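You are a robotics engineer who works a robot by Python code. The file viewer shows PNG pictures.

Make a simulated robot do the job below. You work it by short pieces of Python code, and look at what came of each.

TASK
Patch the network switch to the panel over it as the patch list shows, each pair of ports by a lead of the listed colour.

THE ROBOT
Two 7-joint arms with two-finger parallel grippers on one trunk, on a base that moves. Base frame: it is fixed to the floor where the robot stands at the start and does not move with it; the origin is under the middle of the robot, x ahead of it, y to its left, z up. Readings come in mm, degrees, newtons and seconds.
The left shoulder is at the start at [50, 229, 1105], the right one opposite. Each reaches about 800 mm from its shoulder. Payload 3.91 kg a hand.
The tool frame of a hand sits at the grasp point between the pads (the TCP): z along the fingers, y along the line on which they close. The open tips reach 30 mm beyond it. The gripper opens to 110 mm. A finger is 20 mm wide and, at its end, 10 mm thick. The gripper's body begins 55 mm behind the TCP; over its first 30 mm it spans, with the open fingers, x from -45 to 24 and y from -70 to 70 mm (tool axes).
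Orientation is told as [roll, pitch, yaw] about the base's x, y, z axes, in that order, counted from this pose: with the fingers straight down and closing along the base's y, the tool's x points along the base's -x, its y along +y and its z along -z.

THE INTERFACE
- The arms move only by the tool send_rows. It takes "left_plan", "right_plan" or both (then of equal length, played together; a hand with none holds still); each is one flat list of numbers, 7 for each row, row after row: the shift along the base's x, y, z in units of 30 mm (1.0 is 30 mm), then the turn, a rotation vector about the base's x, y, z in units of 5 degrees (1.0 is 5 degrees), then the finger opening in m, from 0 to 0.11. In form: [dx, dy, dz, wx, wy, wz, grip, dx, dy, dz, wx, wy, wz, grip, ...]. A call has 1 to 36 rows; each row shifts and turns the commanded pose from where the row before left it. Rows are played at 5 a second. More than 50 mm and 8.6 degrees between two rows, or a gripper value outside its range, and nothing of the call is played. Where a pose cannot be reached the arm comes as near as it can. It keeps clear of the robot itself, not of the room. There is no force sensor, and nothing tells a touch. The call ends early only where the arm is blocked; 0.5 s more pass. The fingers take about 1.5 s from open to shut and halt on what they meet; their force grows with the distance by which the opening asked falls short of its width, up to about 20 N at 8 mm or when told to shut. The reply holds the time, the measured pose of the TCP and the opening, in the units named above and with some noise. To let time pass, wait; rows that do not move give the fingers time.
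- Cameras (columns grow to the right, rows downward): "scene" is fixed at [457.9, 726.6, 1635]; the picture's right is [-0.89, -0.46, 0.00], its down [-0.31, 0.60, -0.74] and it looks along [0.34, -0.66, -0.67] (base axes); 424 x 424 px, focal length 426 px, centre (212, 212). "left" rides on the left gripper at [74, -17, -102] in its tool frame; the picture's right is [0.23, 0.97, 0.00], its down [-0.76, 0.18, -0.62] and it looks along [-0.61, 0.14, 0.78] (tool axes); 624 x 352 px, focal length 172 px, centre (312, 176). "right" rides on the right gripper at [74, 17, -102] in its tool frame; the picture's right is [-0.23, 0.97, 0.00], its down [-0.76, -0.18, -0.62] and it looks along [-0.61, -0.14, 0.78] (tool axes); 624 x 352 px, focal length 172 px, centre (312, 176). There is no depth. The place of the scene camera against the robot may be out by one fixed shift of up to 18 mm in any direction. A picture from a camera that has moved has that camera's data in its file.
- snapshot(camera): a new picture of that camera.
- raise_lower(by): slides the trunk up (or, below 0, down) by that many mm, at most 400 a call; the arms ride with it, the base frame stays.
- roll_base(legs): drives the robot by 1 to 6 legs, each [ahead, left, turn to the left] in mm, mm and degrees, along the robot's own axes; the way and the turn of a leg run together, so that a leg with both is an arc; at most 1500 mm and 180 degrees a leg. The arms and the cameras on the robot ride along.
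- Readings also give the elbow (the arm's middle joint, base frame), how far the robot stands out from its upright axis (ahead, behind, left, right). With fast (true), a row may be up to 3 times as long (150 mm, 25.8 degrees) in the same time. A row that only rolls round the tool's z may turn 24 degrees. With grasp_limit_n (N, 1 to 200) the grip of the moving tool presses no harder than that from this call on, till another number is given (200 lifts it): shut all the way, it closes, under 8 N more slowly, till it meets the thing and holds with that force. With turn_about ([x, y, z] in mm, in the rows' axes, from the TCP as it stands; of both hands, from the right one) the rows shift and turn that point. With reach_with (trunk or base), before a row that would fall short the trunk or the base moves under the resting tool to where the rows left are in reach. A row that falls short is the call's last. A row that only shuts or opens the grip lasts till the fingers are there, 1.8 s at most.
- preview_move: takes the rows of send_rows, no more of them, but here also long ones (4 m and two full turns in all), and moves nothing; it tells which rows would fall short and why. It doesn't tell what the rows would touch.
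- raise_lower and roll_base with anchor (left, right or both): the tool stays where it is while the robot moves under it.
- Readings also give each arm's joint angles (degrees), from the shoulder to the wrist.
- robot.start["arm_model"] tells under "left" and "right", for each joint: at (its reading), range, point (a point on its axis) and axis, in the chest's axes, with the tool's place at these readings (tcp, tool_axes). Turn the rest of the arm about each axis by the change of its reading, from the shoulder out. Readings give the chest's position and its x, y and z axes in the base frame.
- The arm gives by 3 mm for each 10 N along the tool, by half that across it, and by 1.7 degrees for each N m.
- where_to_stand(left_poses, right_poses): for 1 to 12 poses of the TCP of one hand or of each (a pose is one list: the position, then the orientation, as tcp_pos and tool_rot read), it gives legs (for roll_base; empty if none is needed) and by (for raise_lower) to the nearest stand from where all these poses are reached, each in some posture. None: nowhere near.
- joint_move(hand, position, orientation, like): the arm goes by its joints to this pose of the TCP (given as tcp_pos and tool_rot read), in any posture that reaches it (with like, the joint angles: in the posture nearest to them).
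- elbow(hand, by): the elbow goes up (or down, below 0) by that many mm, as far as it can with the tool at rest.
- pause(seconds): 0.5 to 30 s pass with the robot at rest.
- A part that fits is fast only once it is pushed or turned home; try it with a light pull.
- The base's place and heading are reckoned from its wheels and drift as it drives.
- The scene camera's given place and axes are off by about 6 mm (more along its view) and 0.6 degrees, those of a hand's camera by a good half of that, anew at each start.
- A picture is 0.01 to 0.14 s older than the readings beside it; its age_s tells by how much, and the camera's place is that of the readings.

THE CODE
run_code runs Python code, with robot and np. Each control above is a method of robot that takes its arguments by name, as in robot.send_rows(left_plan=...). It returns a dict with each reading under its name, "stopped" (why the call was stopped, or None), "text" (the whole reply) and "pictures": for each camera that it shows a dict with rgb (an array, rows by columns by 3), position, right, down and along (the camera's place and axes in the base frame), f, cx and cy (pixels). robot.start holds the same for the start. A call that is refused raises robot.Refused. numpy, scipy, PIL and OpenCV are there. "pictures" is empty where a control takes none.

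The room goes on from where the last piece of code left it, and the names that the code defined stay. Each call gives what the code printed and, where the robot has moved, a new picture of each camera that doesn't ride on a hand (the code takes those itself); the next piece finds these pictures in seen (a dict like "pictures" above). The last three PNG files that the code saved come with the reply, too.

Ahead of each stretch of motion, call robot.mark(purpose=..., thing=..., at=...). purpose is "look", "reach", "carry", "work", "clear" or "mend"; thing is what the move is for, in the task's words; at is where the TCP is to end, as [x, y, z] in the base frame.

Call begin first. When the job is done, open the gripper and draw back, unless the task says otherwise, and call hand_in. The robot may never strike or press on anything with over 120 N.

Request:
begin()

```text
The code runs in /workdir/runs/start0.
clock: 0.0
left_tcp_pos: [387.0, 155.2, 1192.4]
left_tool_rot: [0.0, -0.1, 0.1]
left_grip_width: 109.9
left_joint angles: [121.8, 36.2, -79.4, 94.7, -59.3, 115.2, -112.0]
left_elbow: [269.7, 394.8, 1247.6]
right_tcp_pos: [324.6, -136.2, 1156.2]
right_tool_rot: [-0.1, -0.1, 0.1]
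right_grip_width: 109.8
right_joint angles: [112.0, 37.0, -66.8, 111.2, -57.4, 115.2, -94.5]
right_elbow: [288.0, -404.0, 1207.2]
trunk travel left (down, up): [-325.0, 178.0]
robot x, y, heading: [4.0, 1.1, -0.1]
stands out: [432.0, 295.0, 463.0, 468.0]
chest position: [0.0, -0.2, 1104.9]
chest axes: [[1.0, 0.0, 0.0], [0.0, 1.0, 0.0], [0.0, 0.0, 1.0]]
at 0 s; pictures: scene
```

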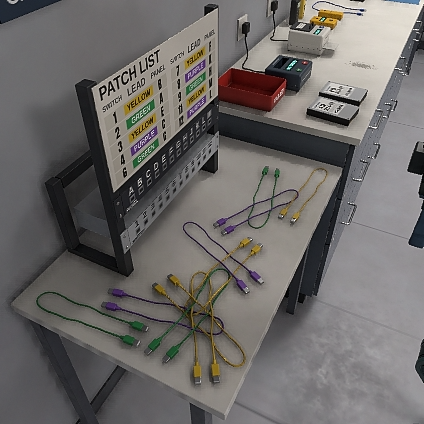

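```python
from PIL import Image
import cv2, json
print({k:v for k,v in robot.start.items() if k not in ('pictures','text')})
P={}
for c in ['scene','left','right']:
    r=robot.snapshot(camera=c); p=r['pictures'][c]; P[c]=p
    print(c,{k:v for k,v in p.items() if k!='rgb'})
    im=Image.fromarray(p['rgb']); s=3 if c=='scene' else 2
    im.resize((im.width*s,im.height*s),Image.LANCZOS).save(f'{c}.png')
print(r['text'])
```

```text
{'stopped': None, 'clock': 0.0, 'left_tcp_pos': [387.0, 155.2, 1192.4], 'left_tool_rot': [0.0, -0.1, 0.1], 'left_grip_width': 109.9, 'left_joint angles': [121.8, 36.2, -79.4, 94.7, -59.3, 115.2, -112.0], 'left_elbow': [269.7, 394.8, 1247.6], 'right_tcp_pos': [324.6, -136.2, 1156.2], 'right_tool_rot': [-0.1, -0.1, 0.1], 'right_grip_width': 109.8, 'right_joint angles': [112.0, 37.0, -66.8, 111.2, -57.4, 115.2, -94.5], 'right_elbow': [288.0, -404.0, 1207.2], 'trunk travel left (down, up)': [-325.0, 178.0], 'robot x, y, heading': [4.0, 1.1, -0.1], 'stands out': [432.0, 295.0, 463.0, 468.0], 'chest position': [0.0, -0.2, 1104.9], 'chest axes': [[1.0, 0.0, 0.0], [0.0, 1.0, 0.0], [0.0, 0.0, 1.0]], 'arm_model': {'left': {'at': [121.77, 36.22, -79.41, 94.7, -59.35, 115.16, -111.98], 'range': [[-66.0, 170.0], [-23.0, 147.0], [-147.0, 147.0], [2.0, 144.0], [-164.0, 164.0], [-115.0, 115.0], [-172.0, 172.0]], 'point': [[50.0, 164.6, 0.0], [50.0, 229.0, 0.0], [113.8, 284.0, 39.5], [270.5, 396.3, 140.9], [317.5, 326.3, 191.0], [386.7, 155.2, 277.9], [386.8, 155.2, 222.9]], 'axis': [[0.0, -1.0, 0.0], [-0.5266, 0.0, 0.8501], [-0.6858, -0.591, -0.4248], [0.6099, -0.1482, -0.7785], [-0.3396, 0.8387, -0.4258], [0.9269, 0.3753, -0.0002], [-0.0001, 0.0007, 1.0]], 'slides': [False, False, False, False, False, False, False], 'tcp': [386.8, 155.1, 87.9], 'tool_axes':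 [[-1.0, -0.0011, -0.0001], [-0.0011, 1.0, -0.0007], [0.0001, -0.0007, -1.0]]}, 'right': {'at': [112.04, 37.0, -66.83, 111.24, -57.44, 115.16, -94.55], 'range': [[-66.0, 170.0], [-23.0, 147.0], [-147.0, 147.0], [2.0, 144.0], [-164.0, 164.0], [-115.0, 115.0], [-172.0, 172.0]], 'point': [[50.0, -164.6, 0.0], [50.0, -229.0, 0.0], [118.8, -285.0, 27.9], [286.8, -400.9, 104.4], [310.1, -320.2, 154.9], [324.9, -136.1, 241.6], [324.8, -136.1, 186.6]], 'axis': [[0.0, -1.0, 0.0], [0.3753, 0.0, -0.9269], [0.7402, -0.6019, 0.2997], [-0.5645, -0.3142, 0.7632], [0.0722, 0.9024, 0.4249], [-0.9968, 0.0795, 0.0005], [-0.0005, -0.0003, -1.0]], 'slides': [False, False, False, False, False, False, False], 'tcp': [324.8, -136.1, 51.6], 'tool_axes': [[-1.0, 0.0002, 0.0005], [0.0002, 1.0, -0.0003], [-0.0005, -0.0003, -1.0]]}}}
scene {'position': array([ 457.9,  726.6, 1635. ]), 'right': array([-0.8891, -0.4578,  0.    ]), 'down': array([-0.3074,  0.597 , -0.7411]), 'along': array([ 0.3392, -0.6588, -0.6714]), 'f': 426.0, 'cx': 212.0, 'cy': 212.0, 'age_s': 0.104}
left {'position': array([ 311.8,  137.5, 1294.2]), 'right': array([-2.278e-01,  9.737e-01,  1.000e-04]), 'down': array([0.7617, 0.1781, 0.623 ]), 'along': array([ 0.6067,  0.142 , -0.7822]), 'f': 172.1, 'cx': 312.0, 'cy': 176.0, 'age_s': 0.03}
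right {'position': array([ 252.4, -117.8, 1258.8]), 'right': array([ 0.2284,  0.9736, -0.0022]), 'down': array([ 0.7622, -0.1774,  0.6225]), 'along': array([ 0.6057, -0.1438, -0.7826]), 'f': 172.1, 'cx': 312.0, 'cy': 176.0, 'age_s': 0.018}
taken
at 0 s; pictures: scene.png, left.png, right.png
```

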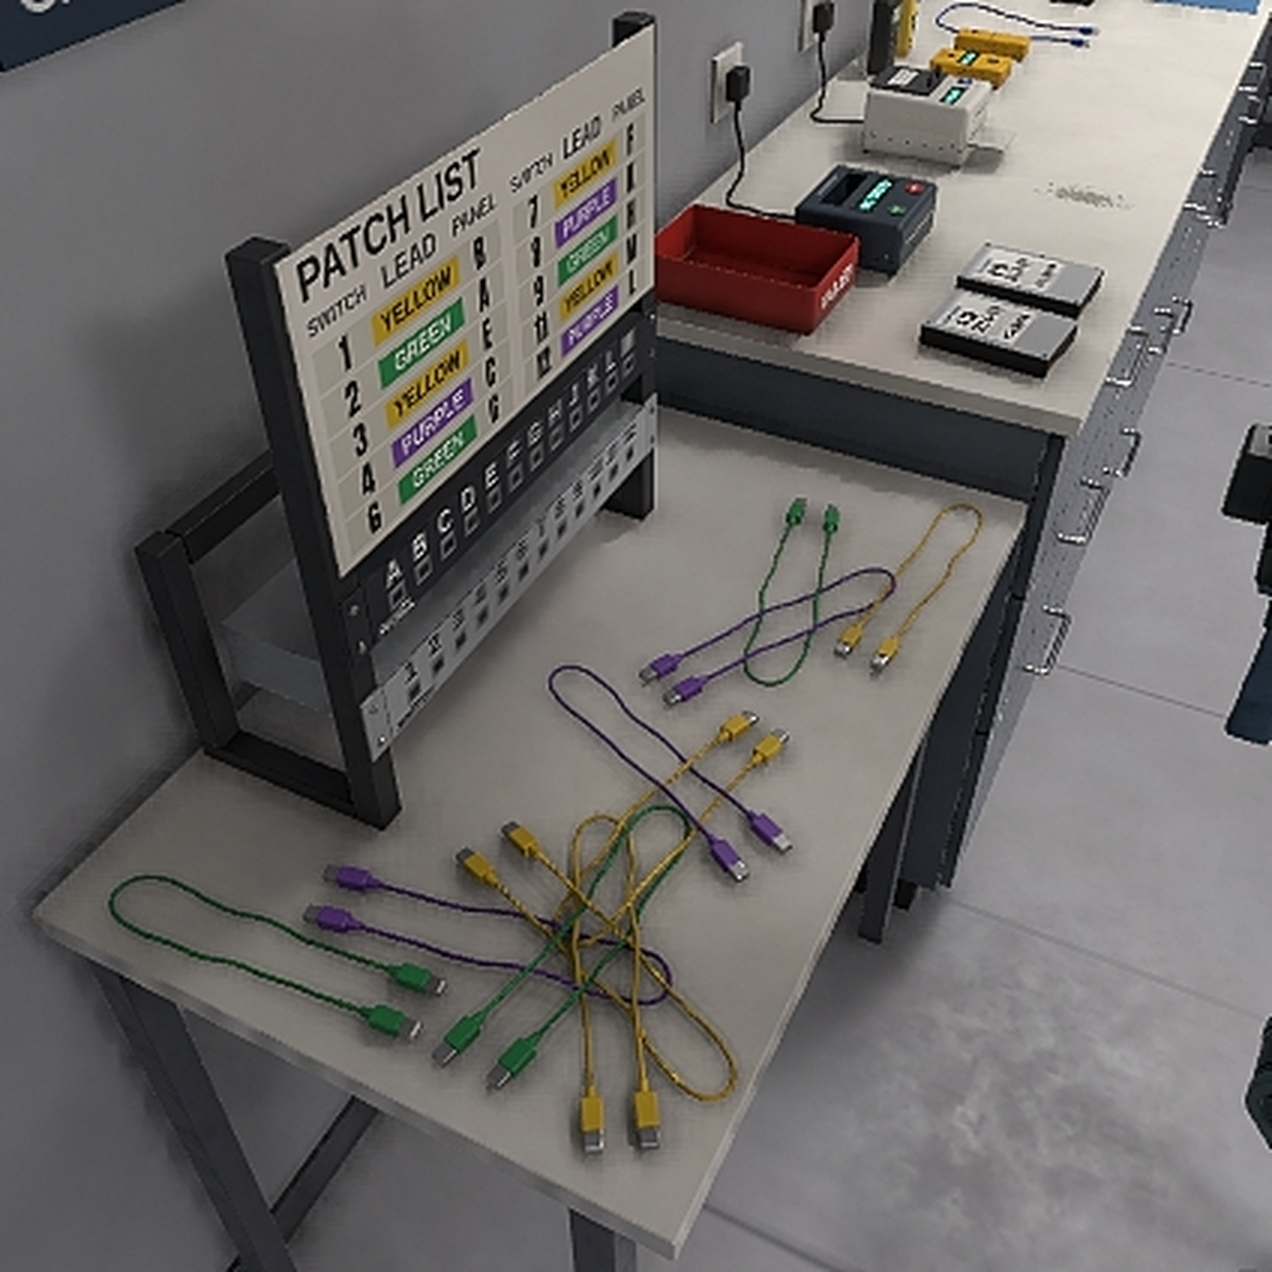

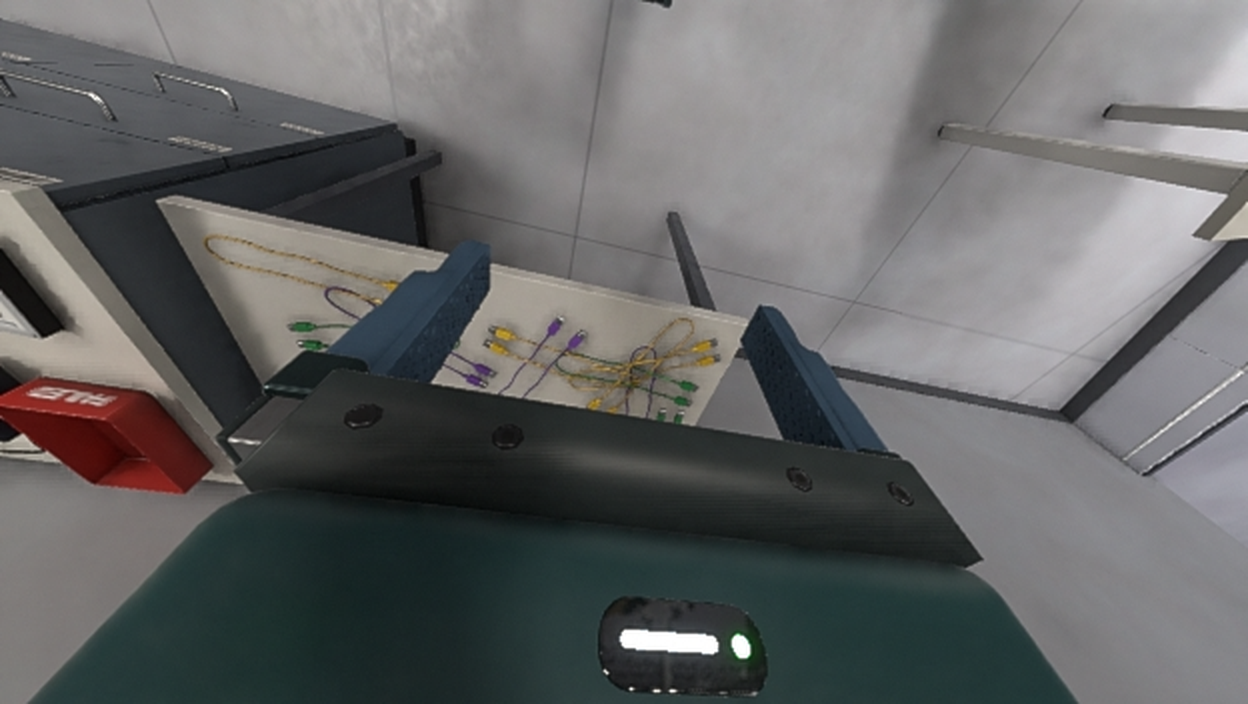

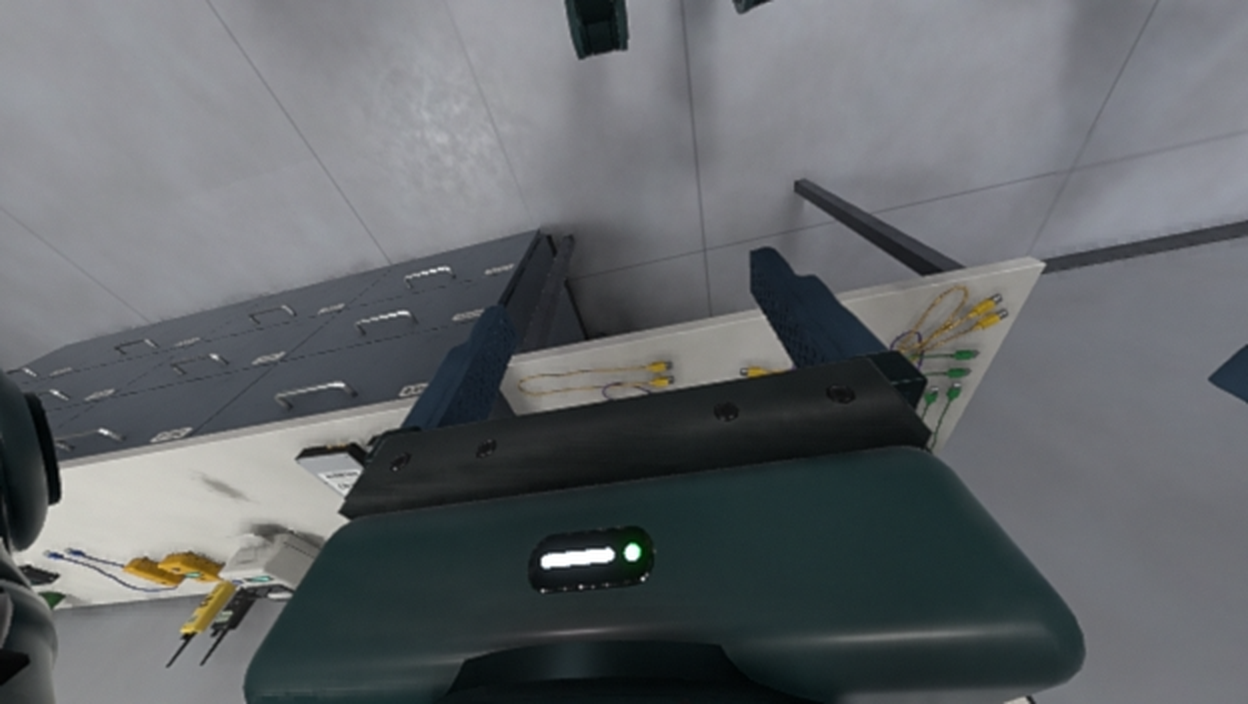

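```python
def snap(c,n=1):
    acc=None
    for i in range(n):
        r=robot.snapshot(camera=c); p=r['pictures'][c]
        acc=p['rgb'].astype(float) if acc is None else acc+p['rgb']
    p=dict(p); p['rgb']=np.clip(acc/n+.5,0,255).astype(np.uint8); p['r']={k:v for k,v in r.items() if k not in('pictures',)}
    return p
def crop(p,x0,y0,x1,y1,s,name,gamma=1.0,grid=None):
    a=p['rgb'] if isinstance(p,dict) else p
    a=(255*(a/255.)**gamma).astype(np.uint8)
    im=Image.fromarray(a).crop((x0,y0,x1,y1)).resize((int((x1-x0)*s),int((y1-y0)*s)),Image.BICUBIC)
    if grid:
        from PIL import ImageDraw
        d=ImageDraw.Draw(im)
        for x in range((x0//grid+1)*grid,x1,grid):
            d.line([((x-x0)*s,0),((x-x0)*s,8)],fill=(255,0,0)); d.text(((x-x0)*s+2,8),str(x),fill=(255,0,0))
        for y in range((y0//grid+1)*grid,y1,grid):
            d.line([(0,(y-y0)*s),(8,(y-y0)*s)],fill=(255,0,0)); d.text((10,(y-y0)*s-4),str(y),fill=(255,0,0))
    im.save(name); return im
S0=snap('scene',8)
print(S0['r']['clock'])
crop(S0,80,0,230,280,5,'a.png',grid=20)
crop(S0,20,230,280,400,5,'b.png',grid=20)
crop(S0,170,150,350,310,7,'c.png',grid=20)
```

```text
Traceback (most recent call last):
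  File "code2", line 22, in <module>
    print(S0['r']['clock'])
          ~~~~~~~^^^^^^^^^
KeyError: 'clock'
at 0 s; pictures: none, as the robot has not moved
```

```python
print(S0['r'])
crop(S0,80,0,230,280,5,'a.png',grid=20)
crop(S0,20,230,280,400,5,'b.png',grid=20)
crop(S0,170,150,350,310,7,'c.png',grid=20)
```

```text
{'stopped': None, 'text': 'taken', 'taken': ''}
at 0 s; pictures: a.png, b.png, c.png
```

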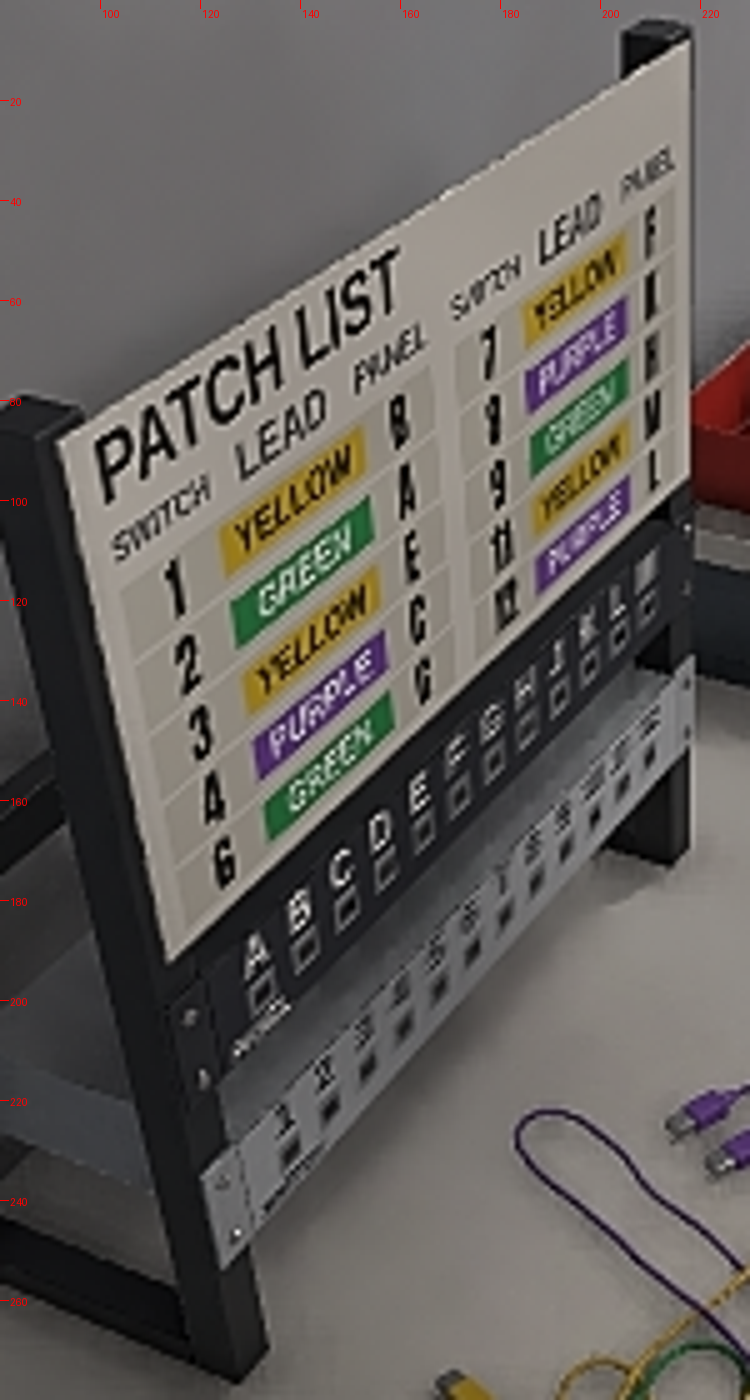

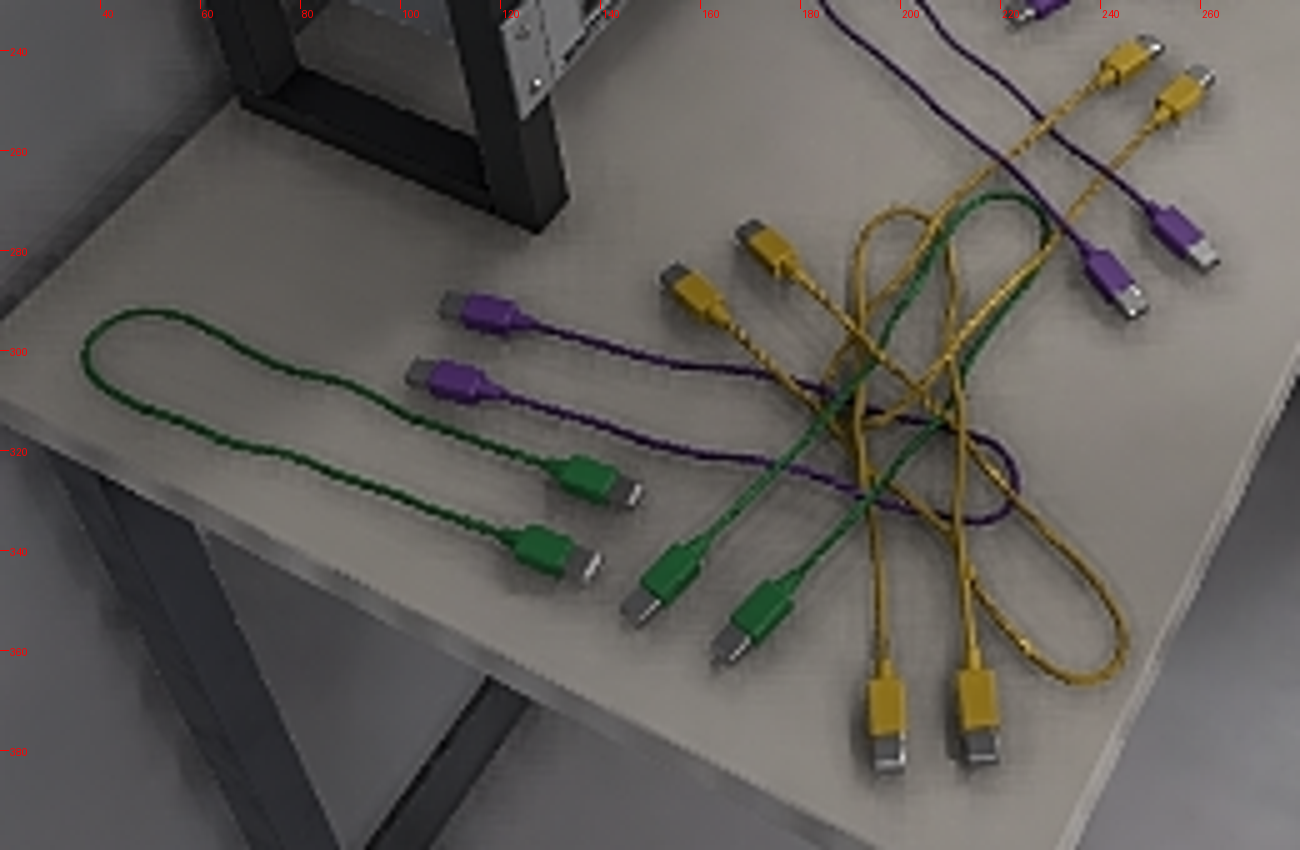

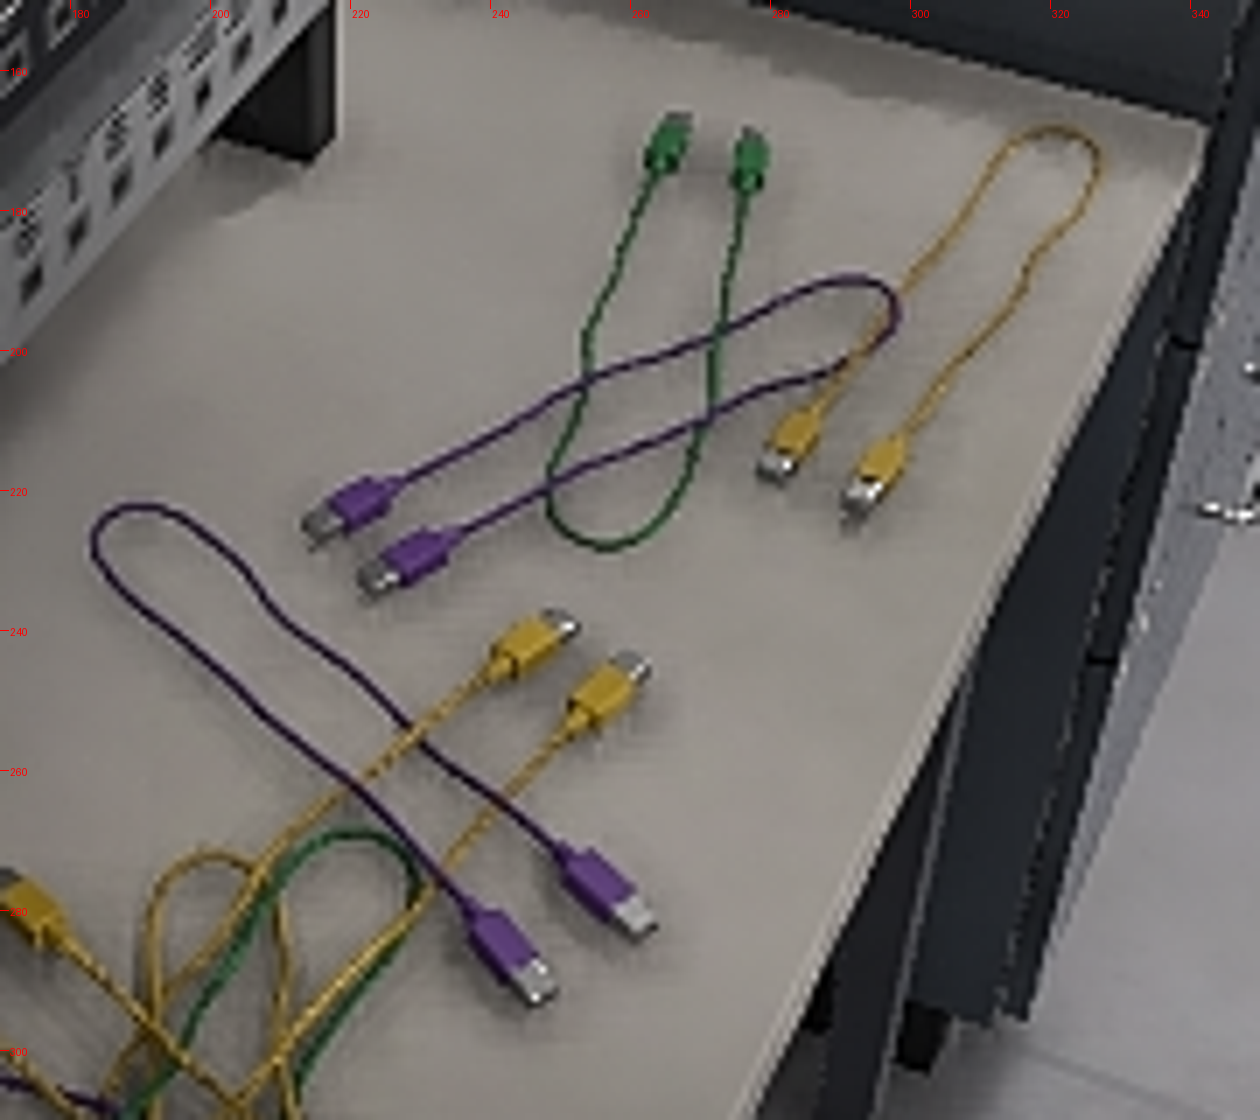

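```python
L0=snap('left',6); R0=snap('right',6)
def ray(p,u,v):
    d=np.array(p['along'])+np.array(p['right'])*(u-p['cx'])/p['f']+np.array(p['down'])*(v-p['cy'])/p['f']
    return np.array(p['position'],float),d/np.linalg.norm(d)
def proj(p,X):
    X=np.asarray(X,float)-p['position']
    z=X@p['along']
    return np.stack([p['cx']+p['f']*(X@p['right'])/z,p['cy']+p['f']*(X@p['down'])/z],-1)
def tri(*obs):
    A=np.zeros((3,3));b=np.zeros(3);rs=[ray(*o) for o in obs]
    for o,d in rs:
        M=np.eye(3)-np.outer(d,d);A+=M;b+=M@o
    X=np.linalg.solve(A,b)
    return X.round(1),[round(float(np.linalg.norm(np.cross(X-o,d))),1) for o,d in rs]
def onz(p,u,v,z):
    o,d=ray(p,u,v);return o+d*(z-o[2])/d[2]
crop(L0,70,90,230,210,8,'a.png',grid=10)
crop(L0,220,130,390,220,8,'b.png',grid=10)
crop(R0,420,115,540,235,8,'c.png',grid=10)
```

```text
at 0 s; pictures: a.png, b.png, c.png
```

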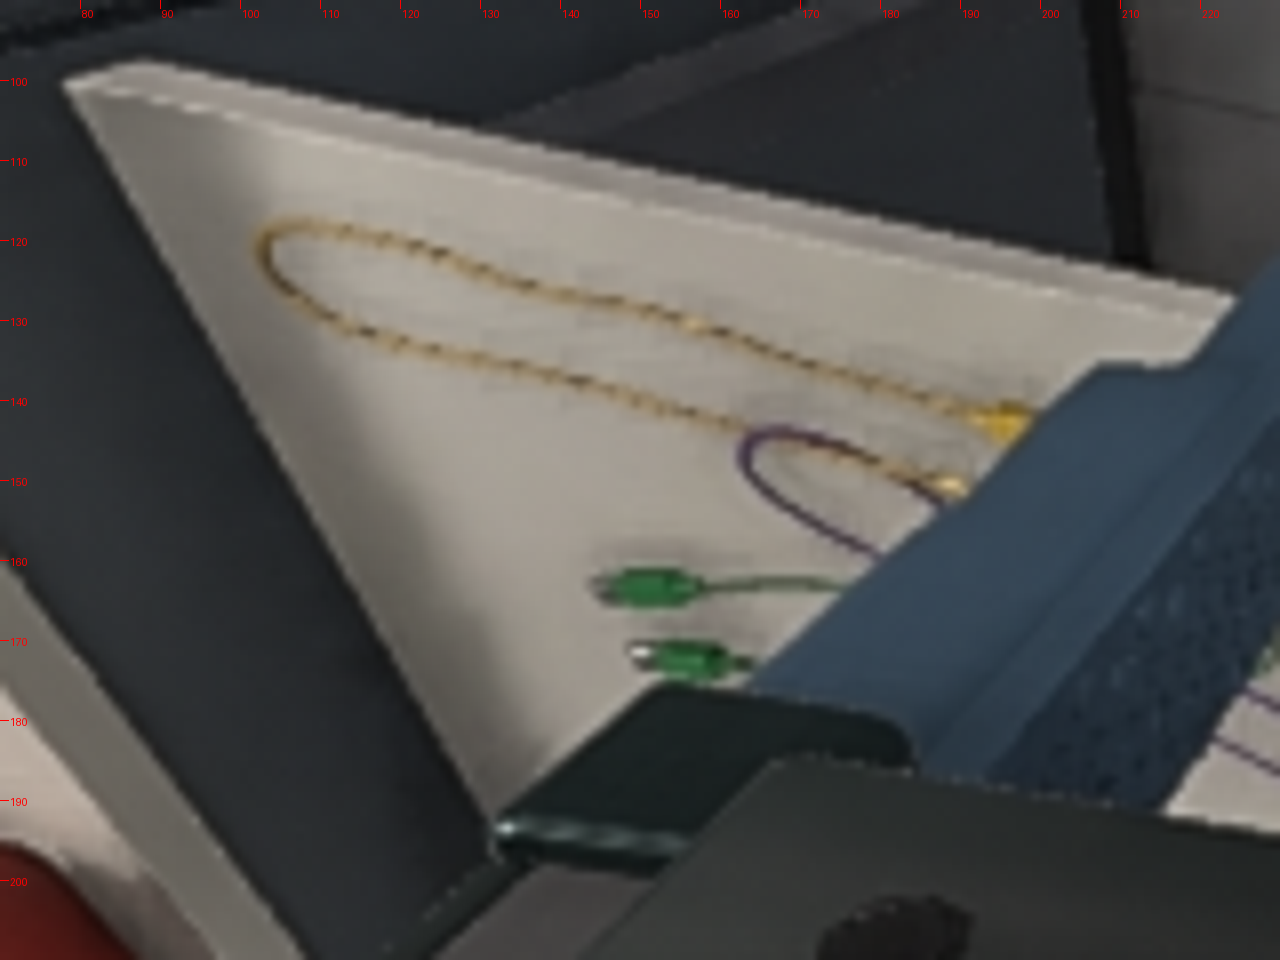

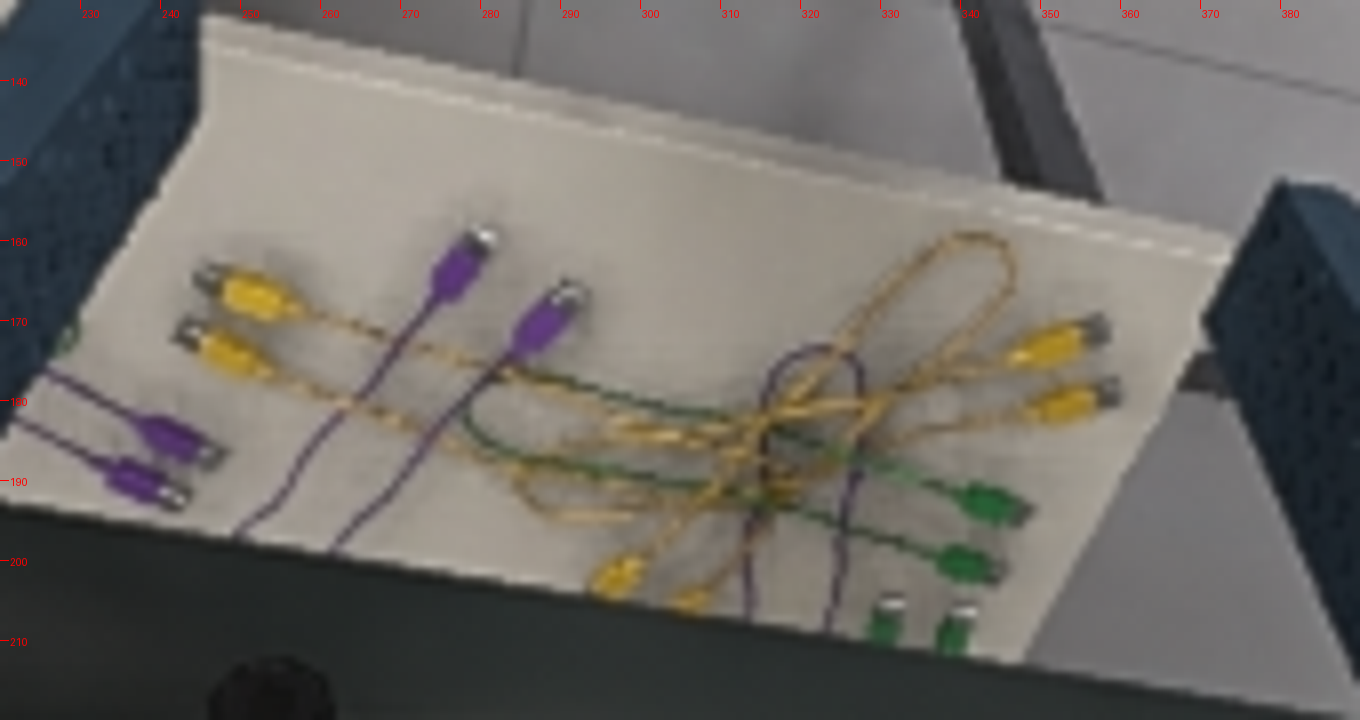

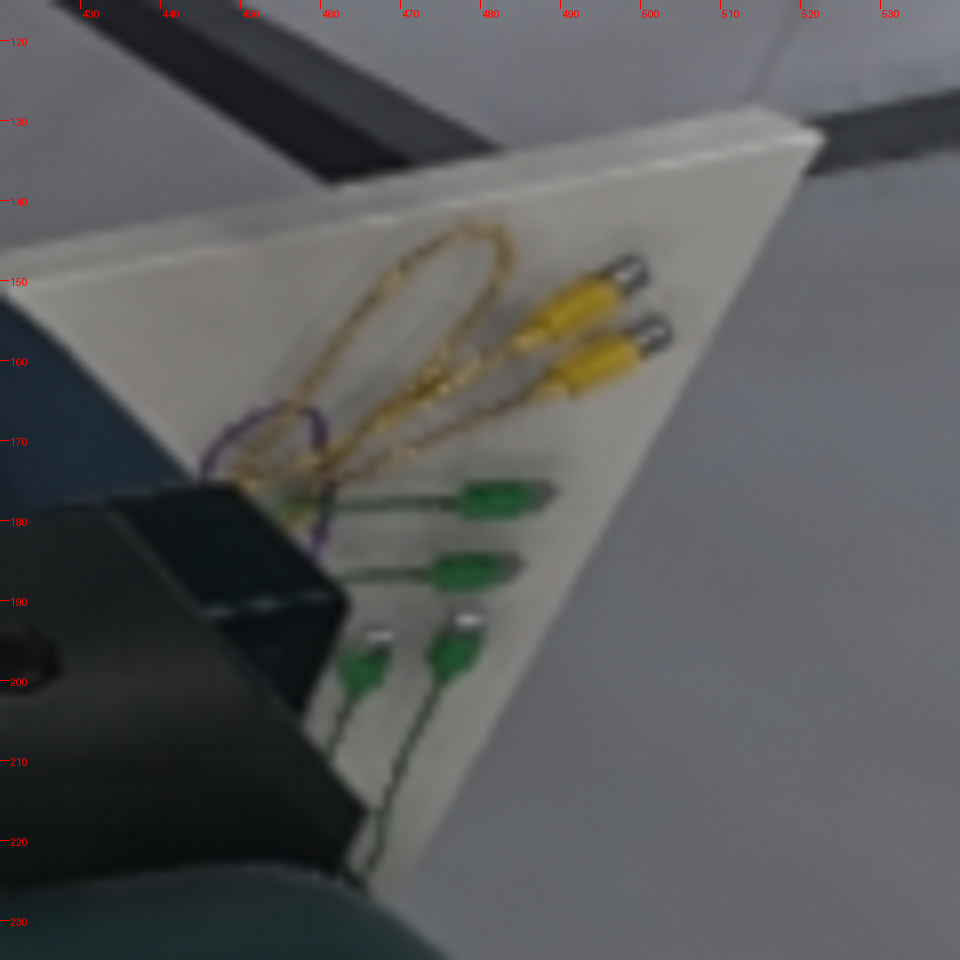

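```python
pts={'Ya':[(S0,215.5,369.5),(L0,351.3,173.2),(R0,492,153.7)],
'Yb':[(S0,197.3,371),(L0,353,180.5),(R0,495,161)],
'Ga':[(S0,172.5,352),(L0,343.7,192.7),(R0,482,177.2)],
'Gb':[(S0,154,344),(L0,340.3,200.5),(R0,478.3,186.5)],
'Pa':[(S0,241.5,285.5),(L0,288,170.3)],
'Pb':[(S0,255.3,276.3),(L0,277.3,163.8)],
'Gr':[(S0,277.3,172.5),(L0,151.5,163.3)],
'Gr2':[(S0,265.3,171),(L0,156.3,172.5)],
'cornerR':[(S0,342.5,168.5),(L0,78,100.5)],
'cornerL':[(S0,225,415),(R0,523,132)]}
for k,v in pts.items():
    print(k,tri(*v), tri(*v[1:]) if len(v)>2 else '')
```

```text
Ya (array([641.4, 349.2, 814.9]), [7.4, 7.0, 5.6]) (array([655.5, 366.9, 791.4]), [0.3, 0.3])
Yb (array([672.7, 368.5, 814.4]), [7.4, 6.6, 4.9]) (array([686. , 385. , 793.5]), [0.0, 0.0])
Ga (array([739., 356., 813.]), [8.5, 7.2, 6.4]) (array([758.1, 374.8, 788.4]), [1.0, 1.0])
Gb (array([783.3, 358.3, 813. ]), [8.8, 6.5, 6.5]) (array([801. , 374.8, 791.5]), [1.6, 1.6])
Pa (array([680.6, 134.5, 821.4]), [6.9, 6.9]) 
Pb (array([661.4,  95.5, 823. ]), [7.5, 7.5]) 
Gr (array([ 767.6, -329.6,  811.3]), [10.2, 10.2]) 
Gr2 (array([ 807. , -325.4,  809.4]), [8.0, 8.0]) 
cornerR (array([ 591.9, -466.8,  798.5]), [8.6, 8.6]) 
cornerL (array([589.8, 412.1, 801.8]), [2.9, 2.9])
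at 0 s; pictures: none, as the robot has not moved
```

```python
def onx(p,u,v,x):
    o,d=ray(p,u,v);return o+d*(x-o[0])/d[0]
for z in (785,800):
    print(z,[onz(S0,*q,z).round(0) for q in [(128,276.5),(133.6,269.5),(214.3,173),(217.8,170),(68,250),(11.5,305),(225,415),(342.5,168.5)]])
ports_s={'A':(132.3,198.5),'B':(141,190.3),'C':(149.3,182.3),'M':(209.5,121),'L':(203.8,127),'1':(138,230.5),'2':(146,222.2),'12':(210,151),'11':(204.4,157)}
for x in (915,930):
  for k,q in ports_s.items(): print(x,k,onx(S0,*q,x).round(0))
def topview(p,z,x0,x1,y0,y1,s,name=None,grid=50):
    xs=np.arange(x1,x0,-1/s);ys=np.arange(y1,y0,-1/s)
    X,Y=np.meshgrid(xs,ys,indexing='ij')
    uv=proj(p,np.stack([X,Y,np.full_like(X,z)],-1)).astype(np.float32)-0.5
    im=cv2.remap(p['rgb'],uv[...,0],uv[...,1],cv2.INTER_CUBIC)
    im=np.ascontiguousarray(im)
    if grid:
      for x in range(int(np.ceil(x0/grid))*grid,int(x1),grid):
        r=int((x1-x)*s);cv2.line(im,(0,r),(12,r),(255,0,0),1);cv2.putText(im,str(x),(14,r+4),0,0.4,(255,0,0),1)
        for y in range(int(np.ceil(y0/grid))*grid,int(y1),grid):
            cv2.circle(im,(int((y1-y)*s),r),1,(255,0,0),-1)
      for y in range(int(np.ceil(y0/grid))*grid,int(y1),grid):
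        c=int((y1-y)*s);cv2.line(im,(c,0),(c,12),(255,0,0),1);cv2.putText(im,str(y),(c-12,24),0,0.4,(255,0,0),1)
    if name: Image.fromarray(im).save(name)
    return im
topview(S0,805,550,1200,-520,480,1.4,'a.png');
```

```text
785 [array([966., 208., 785.]), array([966., 182., 785.]), array([ 968., -282.,  785.]), array([ 966., -302.,  785.]), array([1164.,  207.,  785.]), array([1162.,  407.,  785.]), array([595., 404., 785.]), array([ 598., -500.,  785.])]
800 [array([957., 217., 800.]), array([957., 192., 800.]), array([ 959., -264.,  800.]), array([ 957., -284.,  800.]), array([1151.,  216.,  800.]), array([1150.,  413.,  800.]), array([593., 410., 800.]), array([ 596., -479.,  800.])]
915 A [ 915.  201. 1060.]
915 B [ 915.  170. 1059.]
915 C [ 915.  138. 1059.]
915 M [ 915. -147. 1063.]
915 L [ 915. -115. 1062.]
915 1 [915. 200. 965.]
915 2 [915. 168. 964.]
915 12 [ 915. -149.  968.]
915 11 [ 915. -116.  968.]
930 A [ 930.  184. 1041.]
930 B [ 930.  151. 1040.]
930 C [ 930.  119. 1040.]
930 M [ 930. -176. 1044.]
930 L [ 930. -143. 1043.]
930 1 [930. 183. 943.]
930 2 [930. 150. 942.]
930 12 [ 930. -178.  946.]
930 11 [ 930. -144.  946.]
at 0 s; pictures: a.png
```

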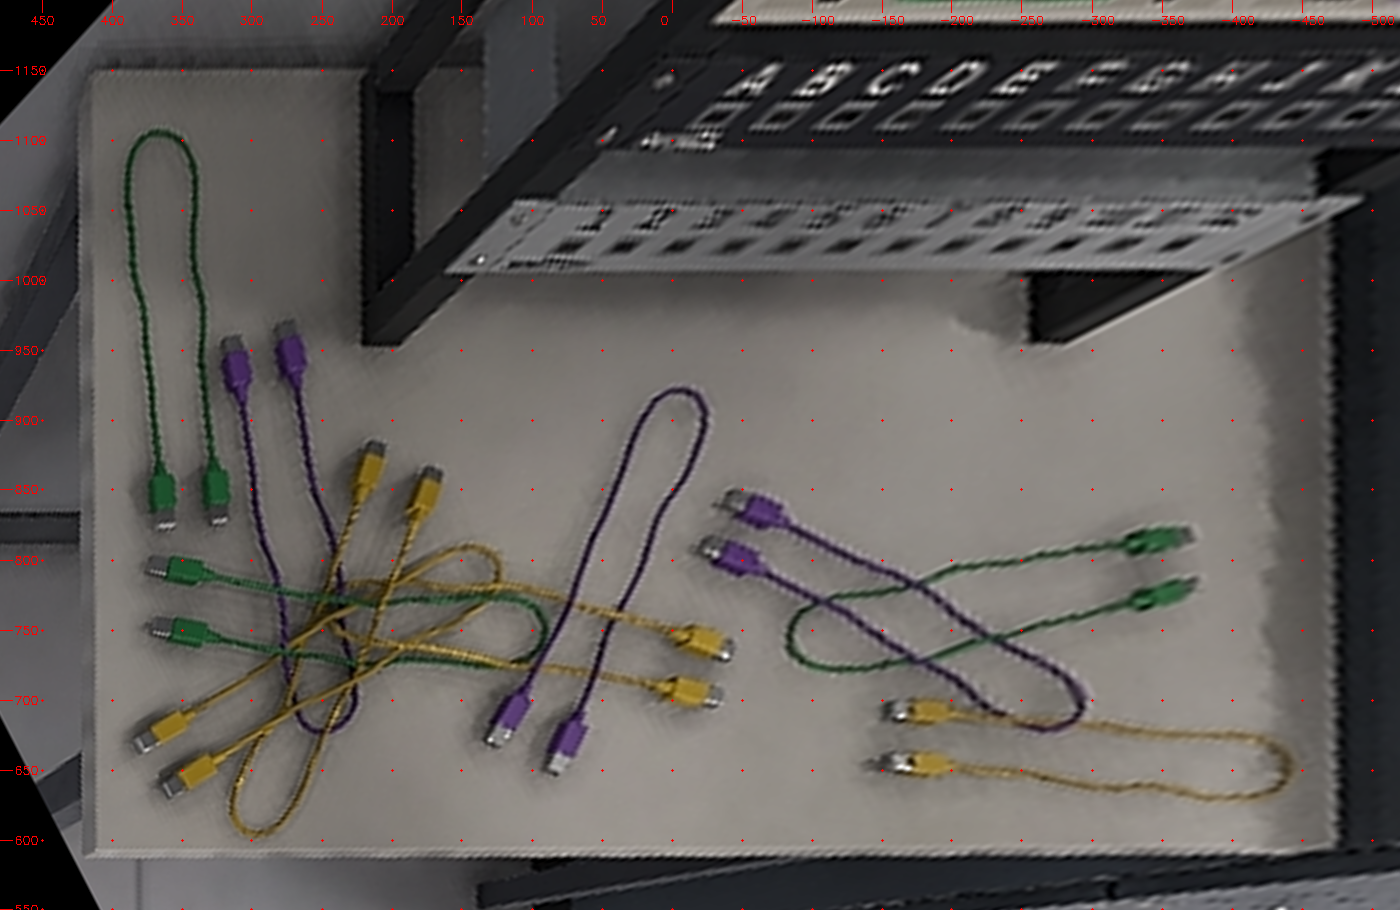

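```python
from scipy.spatial.transform import Rotation as Rot
from scipy.optimize import least_squares
AM=robot.start['arm_model']
R00=np.diag([-1.,1,-1])
def rpy2R(rpy): return Rot.from_euler('xyz',rpy,degrees=True).as_matrix()@R00
def R2rpy(R): return Rot.from_matrix(R@R00.T).as_euler('xyz',degrees=True)
def rod(a,t):
    K=np.array([[0,-a[2],a[1]],[a[2],0,-a[0]],[-a[1],a[0],0]]);return np.eye(3)+np.sin(t)*K+(1-np.cos(t))*K@K
_M={}
for h in AM:
    m=AM[h];ax=np.array(m['axis']);ax/=np.linalg.norm(ax,axis=1)[:,None]
    _M[h]=(np.array(m['at']),np.array(m['point']),ax,np.array(m['tcp']),np.array(m['tool_axes']).T,np.array(m['range']))
def fk(h,q,full=False):
    at,pt,ax,tcp,TA,rg=_M[h];R=np.eye(3);t=np.zeros(3);ps=[];As=[]
    for i in range(7):
        ps.append(R@pt[i]+t);As.append(R@ax[i])
        Ri=rod(ax[i],np.radians(q[i]-at[i]));t=t+R@(pt[i]-Ri@pt[i]);R=R@Ri
    if full: return R@tcp+t,R@TA,np.array(ps),np.array(As)
    return R@tcp+t,R@TA
def ik(h,p,R,q0,it=60,margin=4):
    rg=_M[h][5];lo=rg[:,0]+margin;hi=rg[:,1]-margin;q=np.clip(np.array(q0,float),lo,hi);mid=(lo+hi)/2;w=(hi-lo)/2
    for k in range(it):
        x,Rx,ps,As=fk(h,q,True)
        e=np.r_[(p-x)/200,Rot.from_matrix(R@Rx.T).as_rotvec()]
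        if np.abs(e).max()<1e-3 and k>8: break
        J=np.r_[np.cross(As,x-ps).T/200,As.T]
        act=np.ones(7)
        for _ in range(3):
            Ja=J*act;Jp=Ja.T@np.linalg.inv(Ja@Ja.T+2e-3*np.eye(6))
            dq=Jp@e+(np.eye(7)-Jp@Ja)@(-0.15*((q-mid)/w)**3*act)*(k<it-15 and k<8 or (np.abs(e).max()>1e-2 and k<it-15))
            bad=((q<=lo+1e-6)&(dq<0))|((q>=hi-1e-6)&(dq>0))
            if not bad.any():break
            act[bad]=0
        dq=np.degrees(dq);dq*=min(1,25/np.abs(dq).max());q=np.clip(q+dq,lo,hi)
    x,Rx=fk(h,q)
    return q,np.linalg.norm(p-x),np.degrees(np.linalg.norm(Rot.from_matrix(R@Rx.T).as_rotvec()))
rng=np.random.default_rng(0)
def ikm(h,p,R,n=6):
    rg=_M[h][5];best=None
    for i in range(n):
        q0=_M[h][0] if i==0 else rg[:,0]+(rg[:,1]-rg[:,0])*(.15+.7*rng.random(7))
        r=ik(h,p,R,q0)
        if best is None or r[1]+3*r[2]<best[1]+3*best[2]: best=r
        if r[1]<1 and r[2]<.5: break
    return best
plugs0={'Y2':(682,360,118),'G1':(848,365,182),'Y1':(868,215,-15),'P1':(940,311,4),'G2':(793,348,97),'Y3':(742,-22,-103),'P2':(692,115,157),'G3':(815,-345,-80),'Y4':(692,-185,90),'P3':(835,-65,68)}
def gp(x,y,z,psi,th):
    R=rpy2R([0,-th,psi]);return np.array([x,y,z])-R[:,2]*22,R
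for xb,zc in [(300,1180),(360,1180),(360,1260),(400,1220)]:
  print('---',xb,zc)
  ch=np.array([xb,0,zc])
  for k,(x,y,psi) in plugs0.items():
    s=k
    for h in('left','right'):
        p,R=gp(x+8,y+12,800,psi,32);q,ep,er=ikm(h,p-ch,R,4)
        s+=f' | {h} '+(str(q.round(0)) if ep<1 and er<.5 else f'no {ep:.0f} {er:.0f}')
    print(s)
  for k,(y,z) in {'1':(165,900),'A':(165,1000),'7':(-42,900),'G':(-42,1000),'12':(-215,900),'M':(-215,1000)}.items():
    s=k
    for h in('left','right'):
        p,R=gp(948,y,z,0,32);q,ep,er=ikm(h,p-ch,R,4)
        s+=f' | {h} '+(str(q.round(0)) if ep<1 and er<.5 else f'no {ep:.0f} {er:.0f}')
    print(s)
```

```text
--- 300 1180
Y2 | left [  81.   49. -116.   95. -106.   90.  -11.] | right no 163 20
G1 | left no 47 5 | right no 236 39
Y1 | left [  71.   46. -100.   89. -128.   41. -134.] | right no 127 4
P1 | left [  73.   42.  -99.   66. -119.   40. -134.] | right no 230 8
G2 | left [  80.   37. -112.   76. -112.   86.  -36.] | right no 80 30
Y3 | left [  96.   10. -142.   82.  -18.   27.   93.] | right [  76.  -14. -113.   48.  -94.   97.  -12.]
P2 | left [  83.   15. -119.   72.  -69.   86.   30.] | right no 37 30
G3 | left no 99 15 | right [  75.   37. -104.   79. -124.   86.  -48.]
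Y4 | left no 126 13 | right [  15.   39.  -26.  104. -110.   83.  120.]
P3 | left no 42 3 | right [ 56.  29. -73.  78.  75. -54. -27.]
1 | left [  85.   30. -100.   78. -120.   57. -121.] | right no 56 3
A | left [  94.   32.  -97.   81. -111.   66. -125.] | right no 51 4
7 | left [  85.   -4. -104.   52. -115.   61. -112.] | right [  83.   12.  -98.   67. -123.   63. -114.]
G | left [  96.   -2. -101.   57. -108.   68. -116.] | right [  93.   14.  -94.   71. -115.   71. -118.]
12 | left no 110 5 | right [  79.   37.  -90.   79. -122.   59. -129.]
M | left no 81 12 | right [  88.   39.  -87.   82. -115.   69. -132.]
--- 360 1180
Y2 | left [  81.   56. -118.  108. -110.   91.   -3.] | right no 93 26
G1 | left [  69.   11.   77.    8.  -79. -103.  163.] | right no 217 33
Y1 | left [  68.   54. -100.  103. -139.   45. -124.] | right no 138 11
P1 | left [  71.   51.  -99.   85. -130.   44. -122.] | right no 148 30
G2 | left [  81.   45. -114.   92. -115.   88.  -27.] | right no 65 26
Y3 | left [ 44.  27. -67.  96.  73. -69. -46.] | right [  79.   -9. -115.   67.  -91.   96.    2.]
P2 | left [  85.   19. -122.   89.  -70.   80.   40.] | right no 42 24
G3 | left no 71 13 | right [  74.   45. -105.   95. -127.   89.  -40.]
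Y4 | left no 58 14 | right [ -2.  28.  -7. 116.  59. -96. -65.]
P3 | left no 3 1 | right [  39.   31.  -57.   94. -120.   63.  159.]
1 | left [  85.   38. -101.   95. -126.   62. -110.] | right no 22 2
A | left [  95.   39.  -97.   98. -115.   70. -115.] | right no 4 1
7 | left [  88.    2. -107.   73. -120.   65.  -98.] | right [  84.   18.  -99.   85. -127.   68. -102.]
G | left [  99.    4. -103.   76. -110.   72. -102.] | right [  94.   19.  -96.   89. -117.   75. -106.]
12 | left no 84 5 | right [  77.   45.  -91.   96. -128.   63. -120.]
M | left no 87 10 | right [  88.   47.  -87.   99. -118.   73. -124.]
--- 360 1260
Y2 | left [  69.   50. -117.   96. -115.   82.   -3.] | right no 100 25
G1 | left no 32 4 | right no 220 32
Y1 | left [  60.   48. -101.   91. -147.   37. -119.] | right no 130 5
P1 | left [  63.   44. -101.   72. -135.   34. -118.] | right no 221 4
G2 | left [  70.   39. -114.   80. -120.   80.  -27.] | right no 98 22
Y3 | left [ 37.  23. -67.  85.  69. -64. -57.] | right [  66.  -13. -116.   52. -100.   92.   -4.]
P2 | left [  73.   16. -121.   76.  -77.   78.   35.] | right [  39.  -14.  -56.   47. -125.   92.   71.]
G3 | left no 79 16 | right [  64.   39. -105.   83. -132.   81.  -39.]
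Y4 | left no 114 7 | right [  22.   55.  -58.  104. -103.   52.  121.]
P3 | left no 38 2 | right [  16.    4.  -18.   82. -147.   76.  127.]
1 | left [  76.   34. -103.   88. -134.   55. -107.] | right no 50 5
A | left [  87.   38. -100.   96. -124.   64. -111.] | right no 13 1
7 | left [  79.   -1. -110.   65. -127.   60.  -96.] | right [  75.   16. -102.   78. -135.   62. -101.]
G | left [  91.    3. -106.   74. -118.   67.  -98.] | right [  86.   19.  -99.   87. -125.   70. -103.]
12 | left no 86 2 | right [  69.   42.  -93.   89. -135.   55. -117.]
M | left no 83 5 | right [  79.   46.  -90.   97. -126.   65. -120.]
--- 400 1220
Y2 | left [  74.   57. -119.  110. -116.   87.    2.] | right no 92 23
G1 | left no 8 3 | right no 190 30
Y1 | left [  61.   55. -101.  106. -150.   44. -116.] | right no 127 8
P1 | left [  66.   54. -101.   89. -140.   41. -113.] | right no 206 7
G2 | left [  75.   47. -115.   96. -120.   85.  -21.] | right no 81 19
Y3 | left [  31.   26.  -61.  100. -118.   71.  132.] | right [  73.   -9. -118.   71.  -94.   93.    8.]
P2 | left [  80.   19. -124.   92.  -76.   75.   45.] | right [  31.  -12.  -51.   68. -131.  103.   80.]
G3 | left no 53 14 | right [  68.   46. -106.   99. -132.   87.  -34.]
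Y4 | left no 79 21 | right [  -6.   45.  -22.  117. -115.   73.  120.]
P3 | left [  59.  -19.  -97.   48. -135.   99.  -39.] | right [  80.   32. -123.   98. -114.   22. -168.]
1 | left [  80.   40. -103.  102. -135.   62. -103.] | right [  72.  -19.  -94.   51. -136.   72. -101.]
A | left [  92.   43.  -99.  108. -122.   70. -107.] | right [  92.  -18. -102.   58. -113.   74.  -98.]
7 | left [  85.    3. -110.   80. -126.   66.  -88.] | right [  79.   20. -102.   92. -134.   69.  -94.]
G | left [  97.    5. -106.   86. -115.   72.  -92.] | right [  91.   22.  -98.   98. -122.   76.  -98.]
12 | left no 68 7 | right [  72.   49.  -92.  103. -136.   62. -113.]
M | left no 71 9 | right [  83.   51.  -88.  109. -124.   72. -117.]
at 0 s; pictures: none, as the robot has not moved
```

```python
for xb,yb in [(360,0),(380,0),(380,40),(400,0)]:
 for zc in (1130,1180,1230):
  for th in (22,28):
    ch=np.array([xb,yb,zc]);s=f'{xb} {yb} {zc} {th}'
    for y in (325,365):
        p,R=gp(856,y+12,800,182,th);q,ep,er=ikm('left',p-ch,R,6)
        s+=' | '+(str(q.round(0)) if ep<1 and er<.5 else f'no {ep:.0f} {er:.0f}')
    print(s)
p,R=gp(856,377,800,182,28)
print(robot.where_to_stand(left_poses=[list(p)+list(R2rpy(R))])['text'])
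```

```text
360 0 1130 22 | [ 75. -17.  88.  58. -93. -97. 141.] | [ 77. -11.  92.  54. -97. -95. 139.]
360 0 1130 28 | [  93.   28. -138.   47.  -48.   87.    9.] | [ 81.  -5. 105.  42.  69.  96. -34.]
360 0 1180 22 | [ 65. -13.  76.  51. -78. -99. 145.] | [ 74.  38. -99.  46. -82.  90.  10.]
360 0 1180 28 | [ 72.  30. -94.  38. -84.  97.  11.] | [  66.   30.  -74.   31. -103.  102.    3.]
360 0 1230 22 | [  55.   -6.   58.   41.  -58. -100.  153.] | [ 58.  -1.  64.  35. 117.  96. -29.]
360 0 1230 28 | [ 71.   2. 117.  21.  62.  89. -18.] | no 3 1
380 0 1130 22 | [  95.   39. -128.   66.  -62.   81.   19.] | [  63.  -12.   66.   62.  -74. -108.  135.]
380 0 1130 28 | [ 65. -15.  69.  57. 101. 110. -39.] | [  84.   40. -111.   52.  108.  -95. -168.]
380 0 1180 22 | [  54.   37.  -57.   60.   68. -105. -162.] | [ 57.  -9.  63.  56. 114. 105. -39.]
380 0 1180 28 | [  60.   34.  -66.   50.   74. -106. -165.] | [ 64.  36. -76.  44. -99. 102.   9.]
380 0 1230 22 | [ 61.  36. -80.  51. -97.  91.  16.] | [ 65.  38. -89.  46. -90.  87.  10.]
380 0 1230 28 | [  56.   -6.   63.   38.  -64. -102.  153.] | [  71.   29. -112.   31.  -70.   88.    2.]
380 40 1130 22 | [101. -14. 142.  68.  42.  71. -28.] | [ 72.  44. -84.  66. -90.  99.  24.]
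380 40 1130 28 | [ 66.  36. -72.  60. -97. 109.  25.] | [  65.  -15.   69.   57.  -79. -110.  141.]
380 40 1180 22 | [  52.  -17.   52.   63.  -59. -110.  148.] | [  55.  -14.   59.   60.  -64. -107.  143.]
380 40 1180 28 | [  61.   32.  -70.   53.   78. -105. -159.] | [ 88.  -6. 136.  50.  43.  79. -26.]
380 40 1230 22 | [  44.  -10.   38.   54.  -40. -109.  157.] | [ 83.  -6. 136.  51.  49.  69. -29.]
380 40 1230 28 | [  52.   -9.   51.   42.  -54. -107.  157.] | [ 59.  -7.  71.  38. 107.  99. -28.]
400 0 1130 22 | [  58.   45.  -60.   73. -104.  108.   25.] | [ 62.  49. -69.  69. -99. 104.  20.]
400 0 1130 28 | [ 76.  44. -93.  65. -83. 100.  23.] | [  85.  -12.  110.   61. -116.  -89.  137.]
400 0 1180 22 | [  46.   38.  -45.   67. -119.  110.   19.] | [  59.   46.  -70.   63. -101.   99.   17.]
400 0 1180 28 | [ 89.  -9. 135.  58.  45.  76. -31.] | [  83.   -7.  121.   54. -122.  -82.  143.]
400 0 1230 22 | [  46.   36.  -52.   59.   63. -101. -163.] | [ 54.  -9.  67.  55. -66. -99. 141.]
400 0 1230 28 | [  52.   -9.   58.   49.  -60. -106.  149.] | [  55.   -4.   64.   44.  -66. -102.  146.]
legs: [[450.0, 75.0, 0.0]]
by: 0.0
at 0 s; pictures: scene
```

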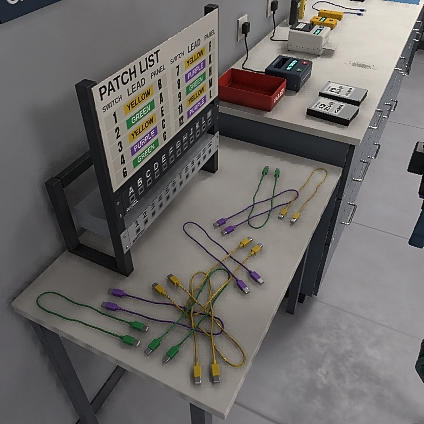

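```python
robot.mark(purpose='reach',thing='the leads on the table',at=[762,170,1192])
r=robot.roll_base(legs=[[375,15,0]])
print(r['text'])
ST=r
L1=snap('left',4);R1=snap('right',4)
crop(L1,0,0,624,352,2,'a.png');crop(R1,0,0,624,352,2,'b.png')
```

```text
clock: 2.6
left_tcp_pos: [761.5, 173.0, 1193.9]
left_tool_rot: [0.0, -0.1, 0.0]
left_grip_width: 109.9
left_joint angles: [121.8, 36.2, -79.4, 94.7, -59.3, 115.2, -112.0]
left_elbow: [645.3, 414.5, 1245.4]
right_tcp_pos: [699.9, -117.4, 1156.3]
right_tool_rot: [-0.1, -0.1, 0.1]
right_grip_width: 109.8
right_joint angles: [112.0, 37.0, -66.8, 111.2, -57.4, 115.2, -94.5]
right_elbow: [659.8, -382.4, 1207.9]
trunk travel left (down, up): [-325.0, 178.0]
robot x, y, heading: [376.4, 18.4, 0.0]
stands out: [432.0, 295.0, 463.0, 468.0]
chest position: [374.3, 18.7, 1105.5]
chest axes: [[1.0, -0.0003, -0.0003], [0.0003, 1.0, 0.0], [0.0003, 0.0, 1.0]]
at 3 s; pictures: scene, a.png, b.png
```

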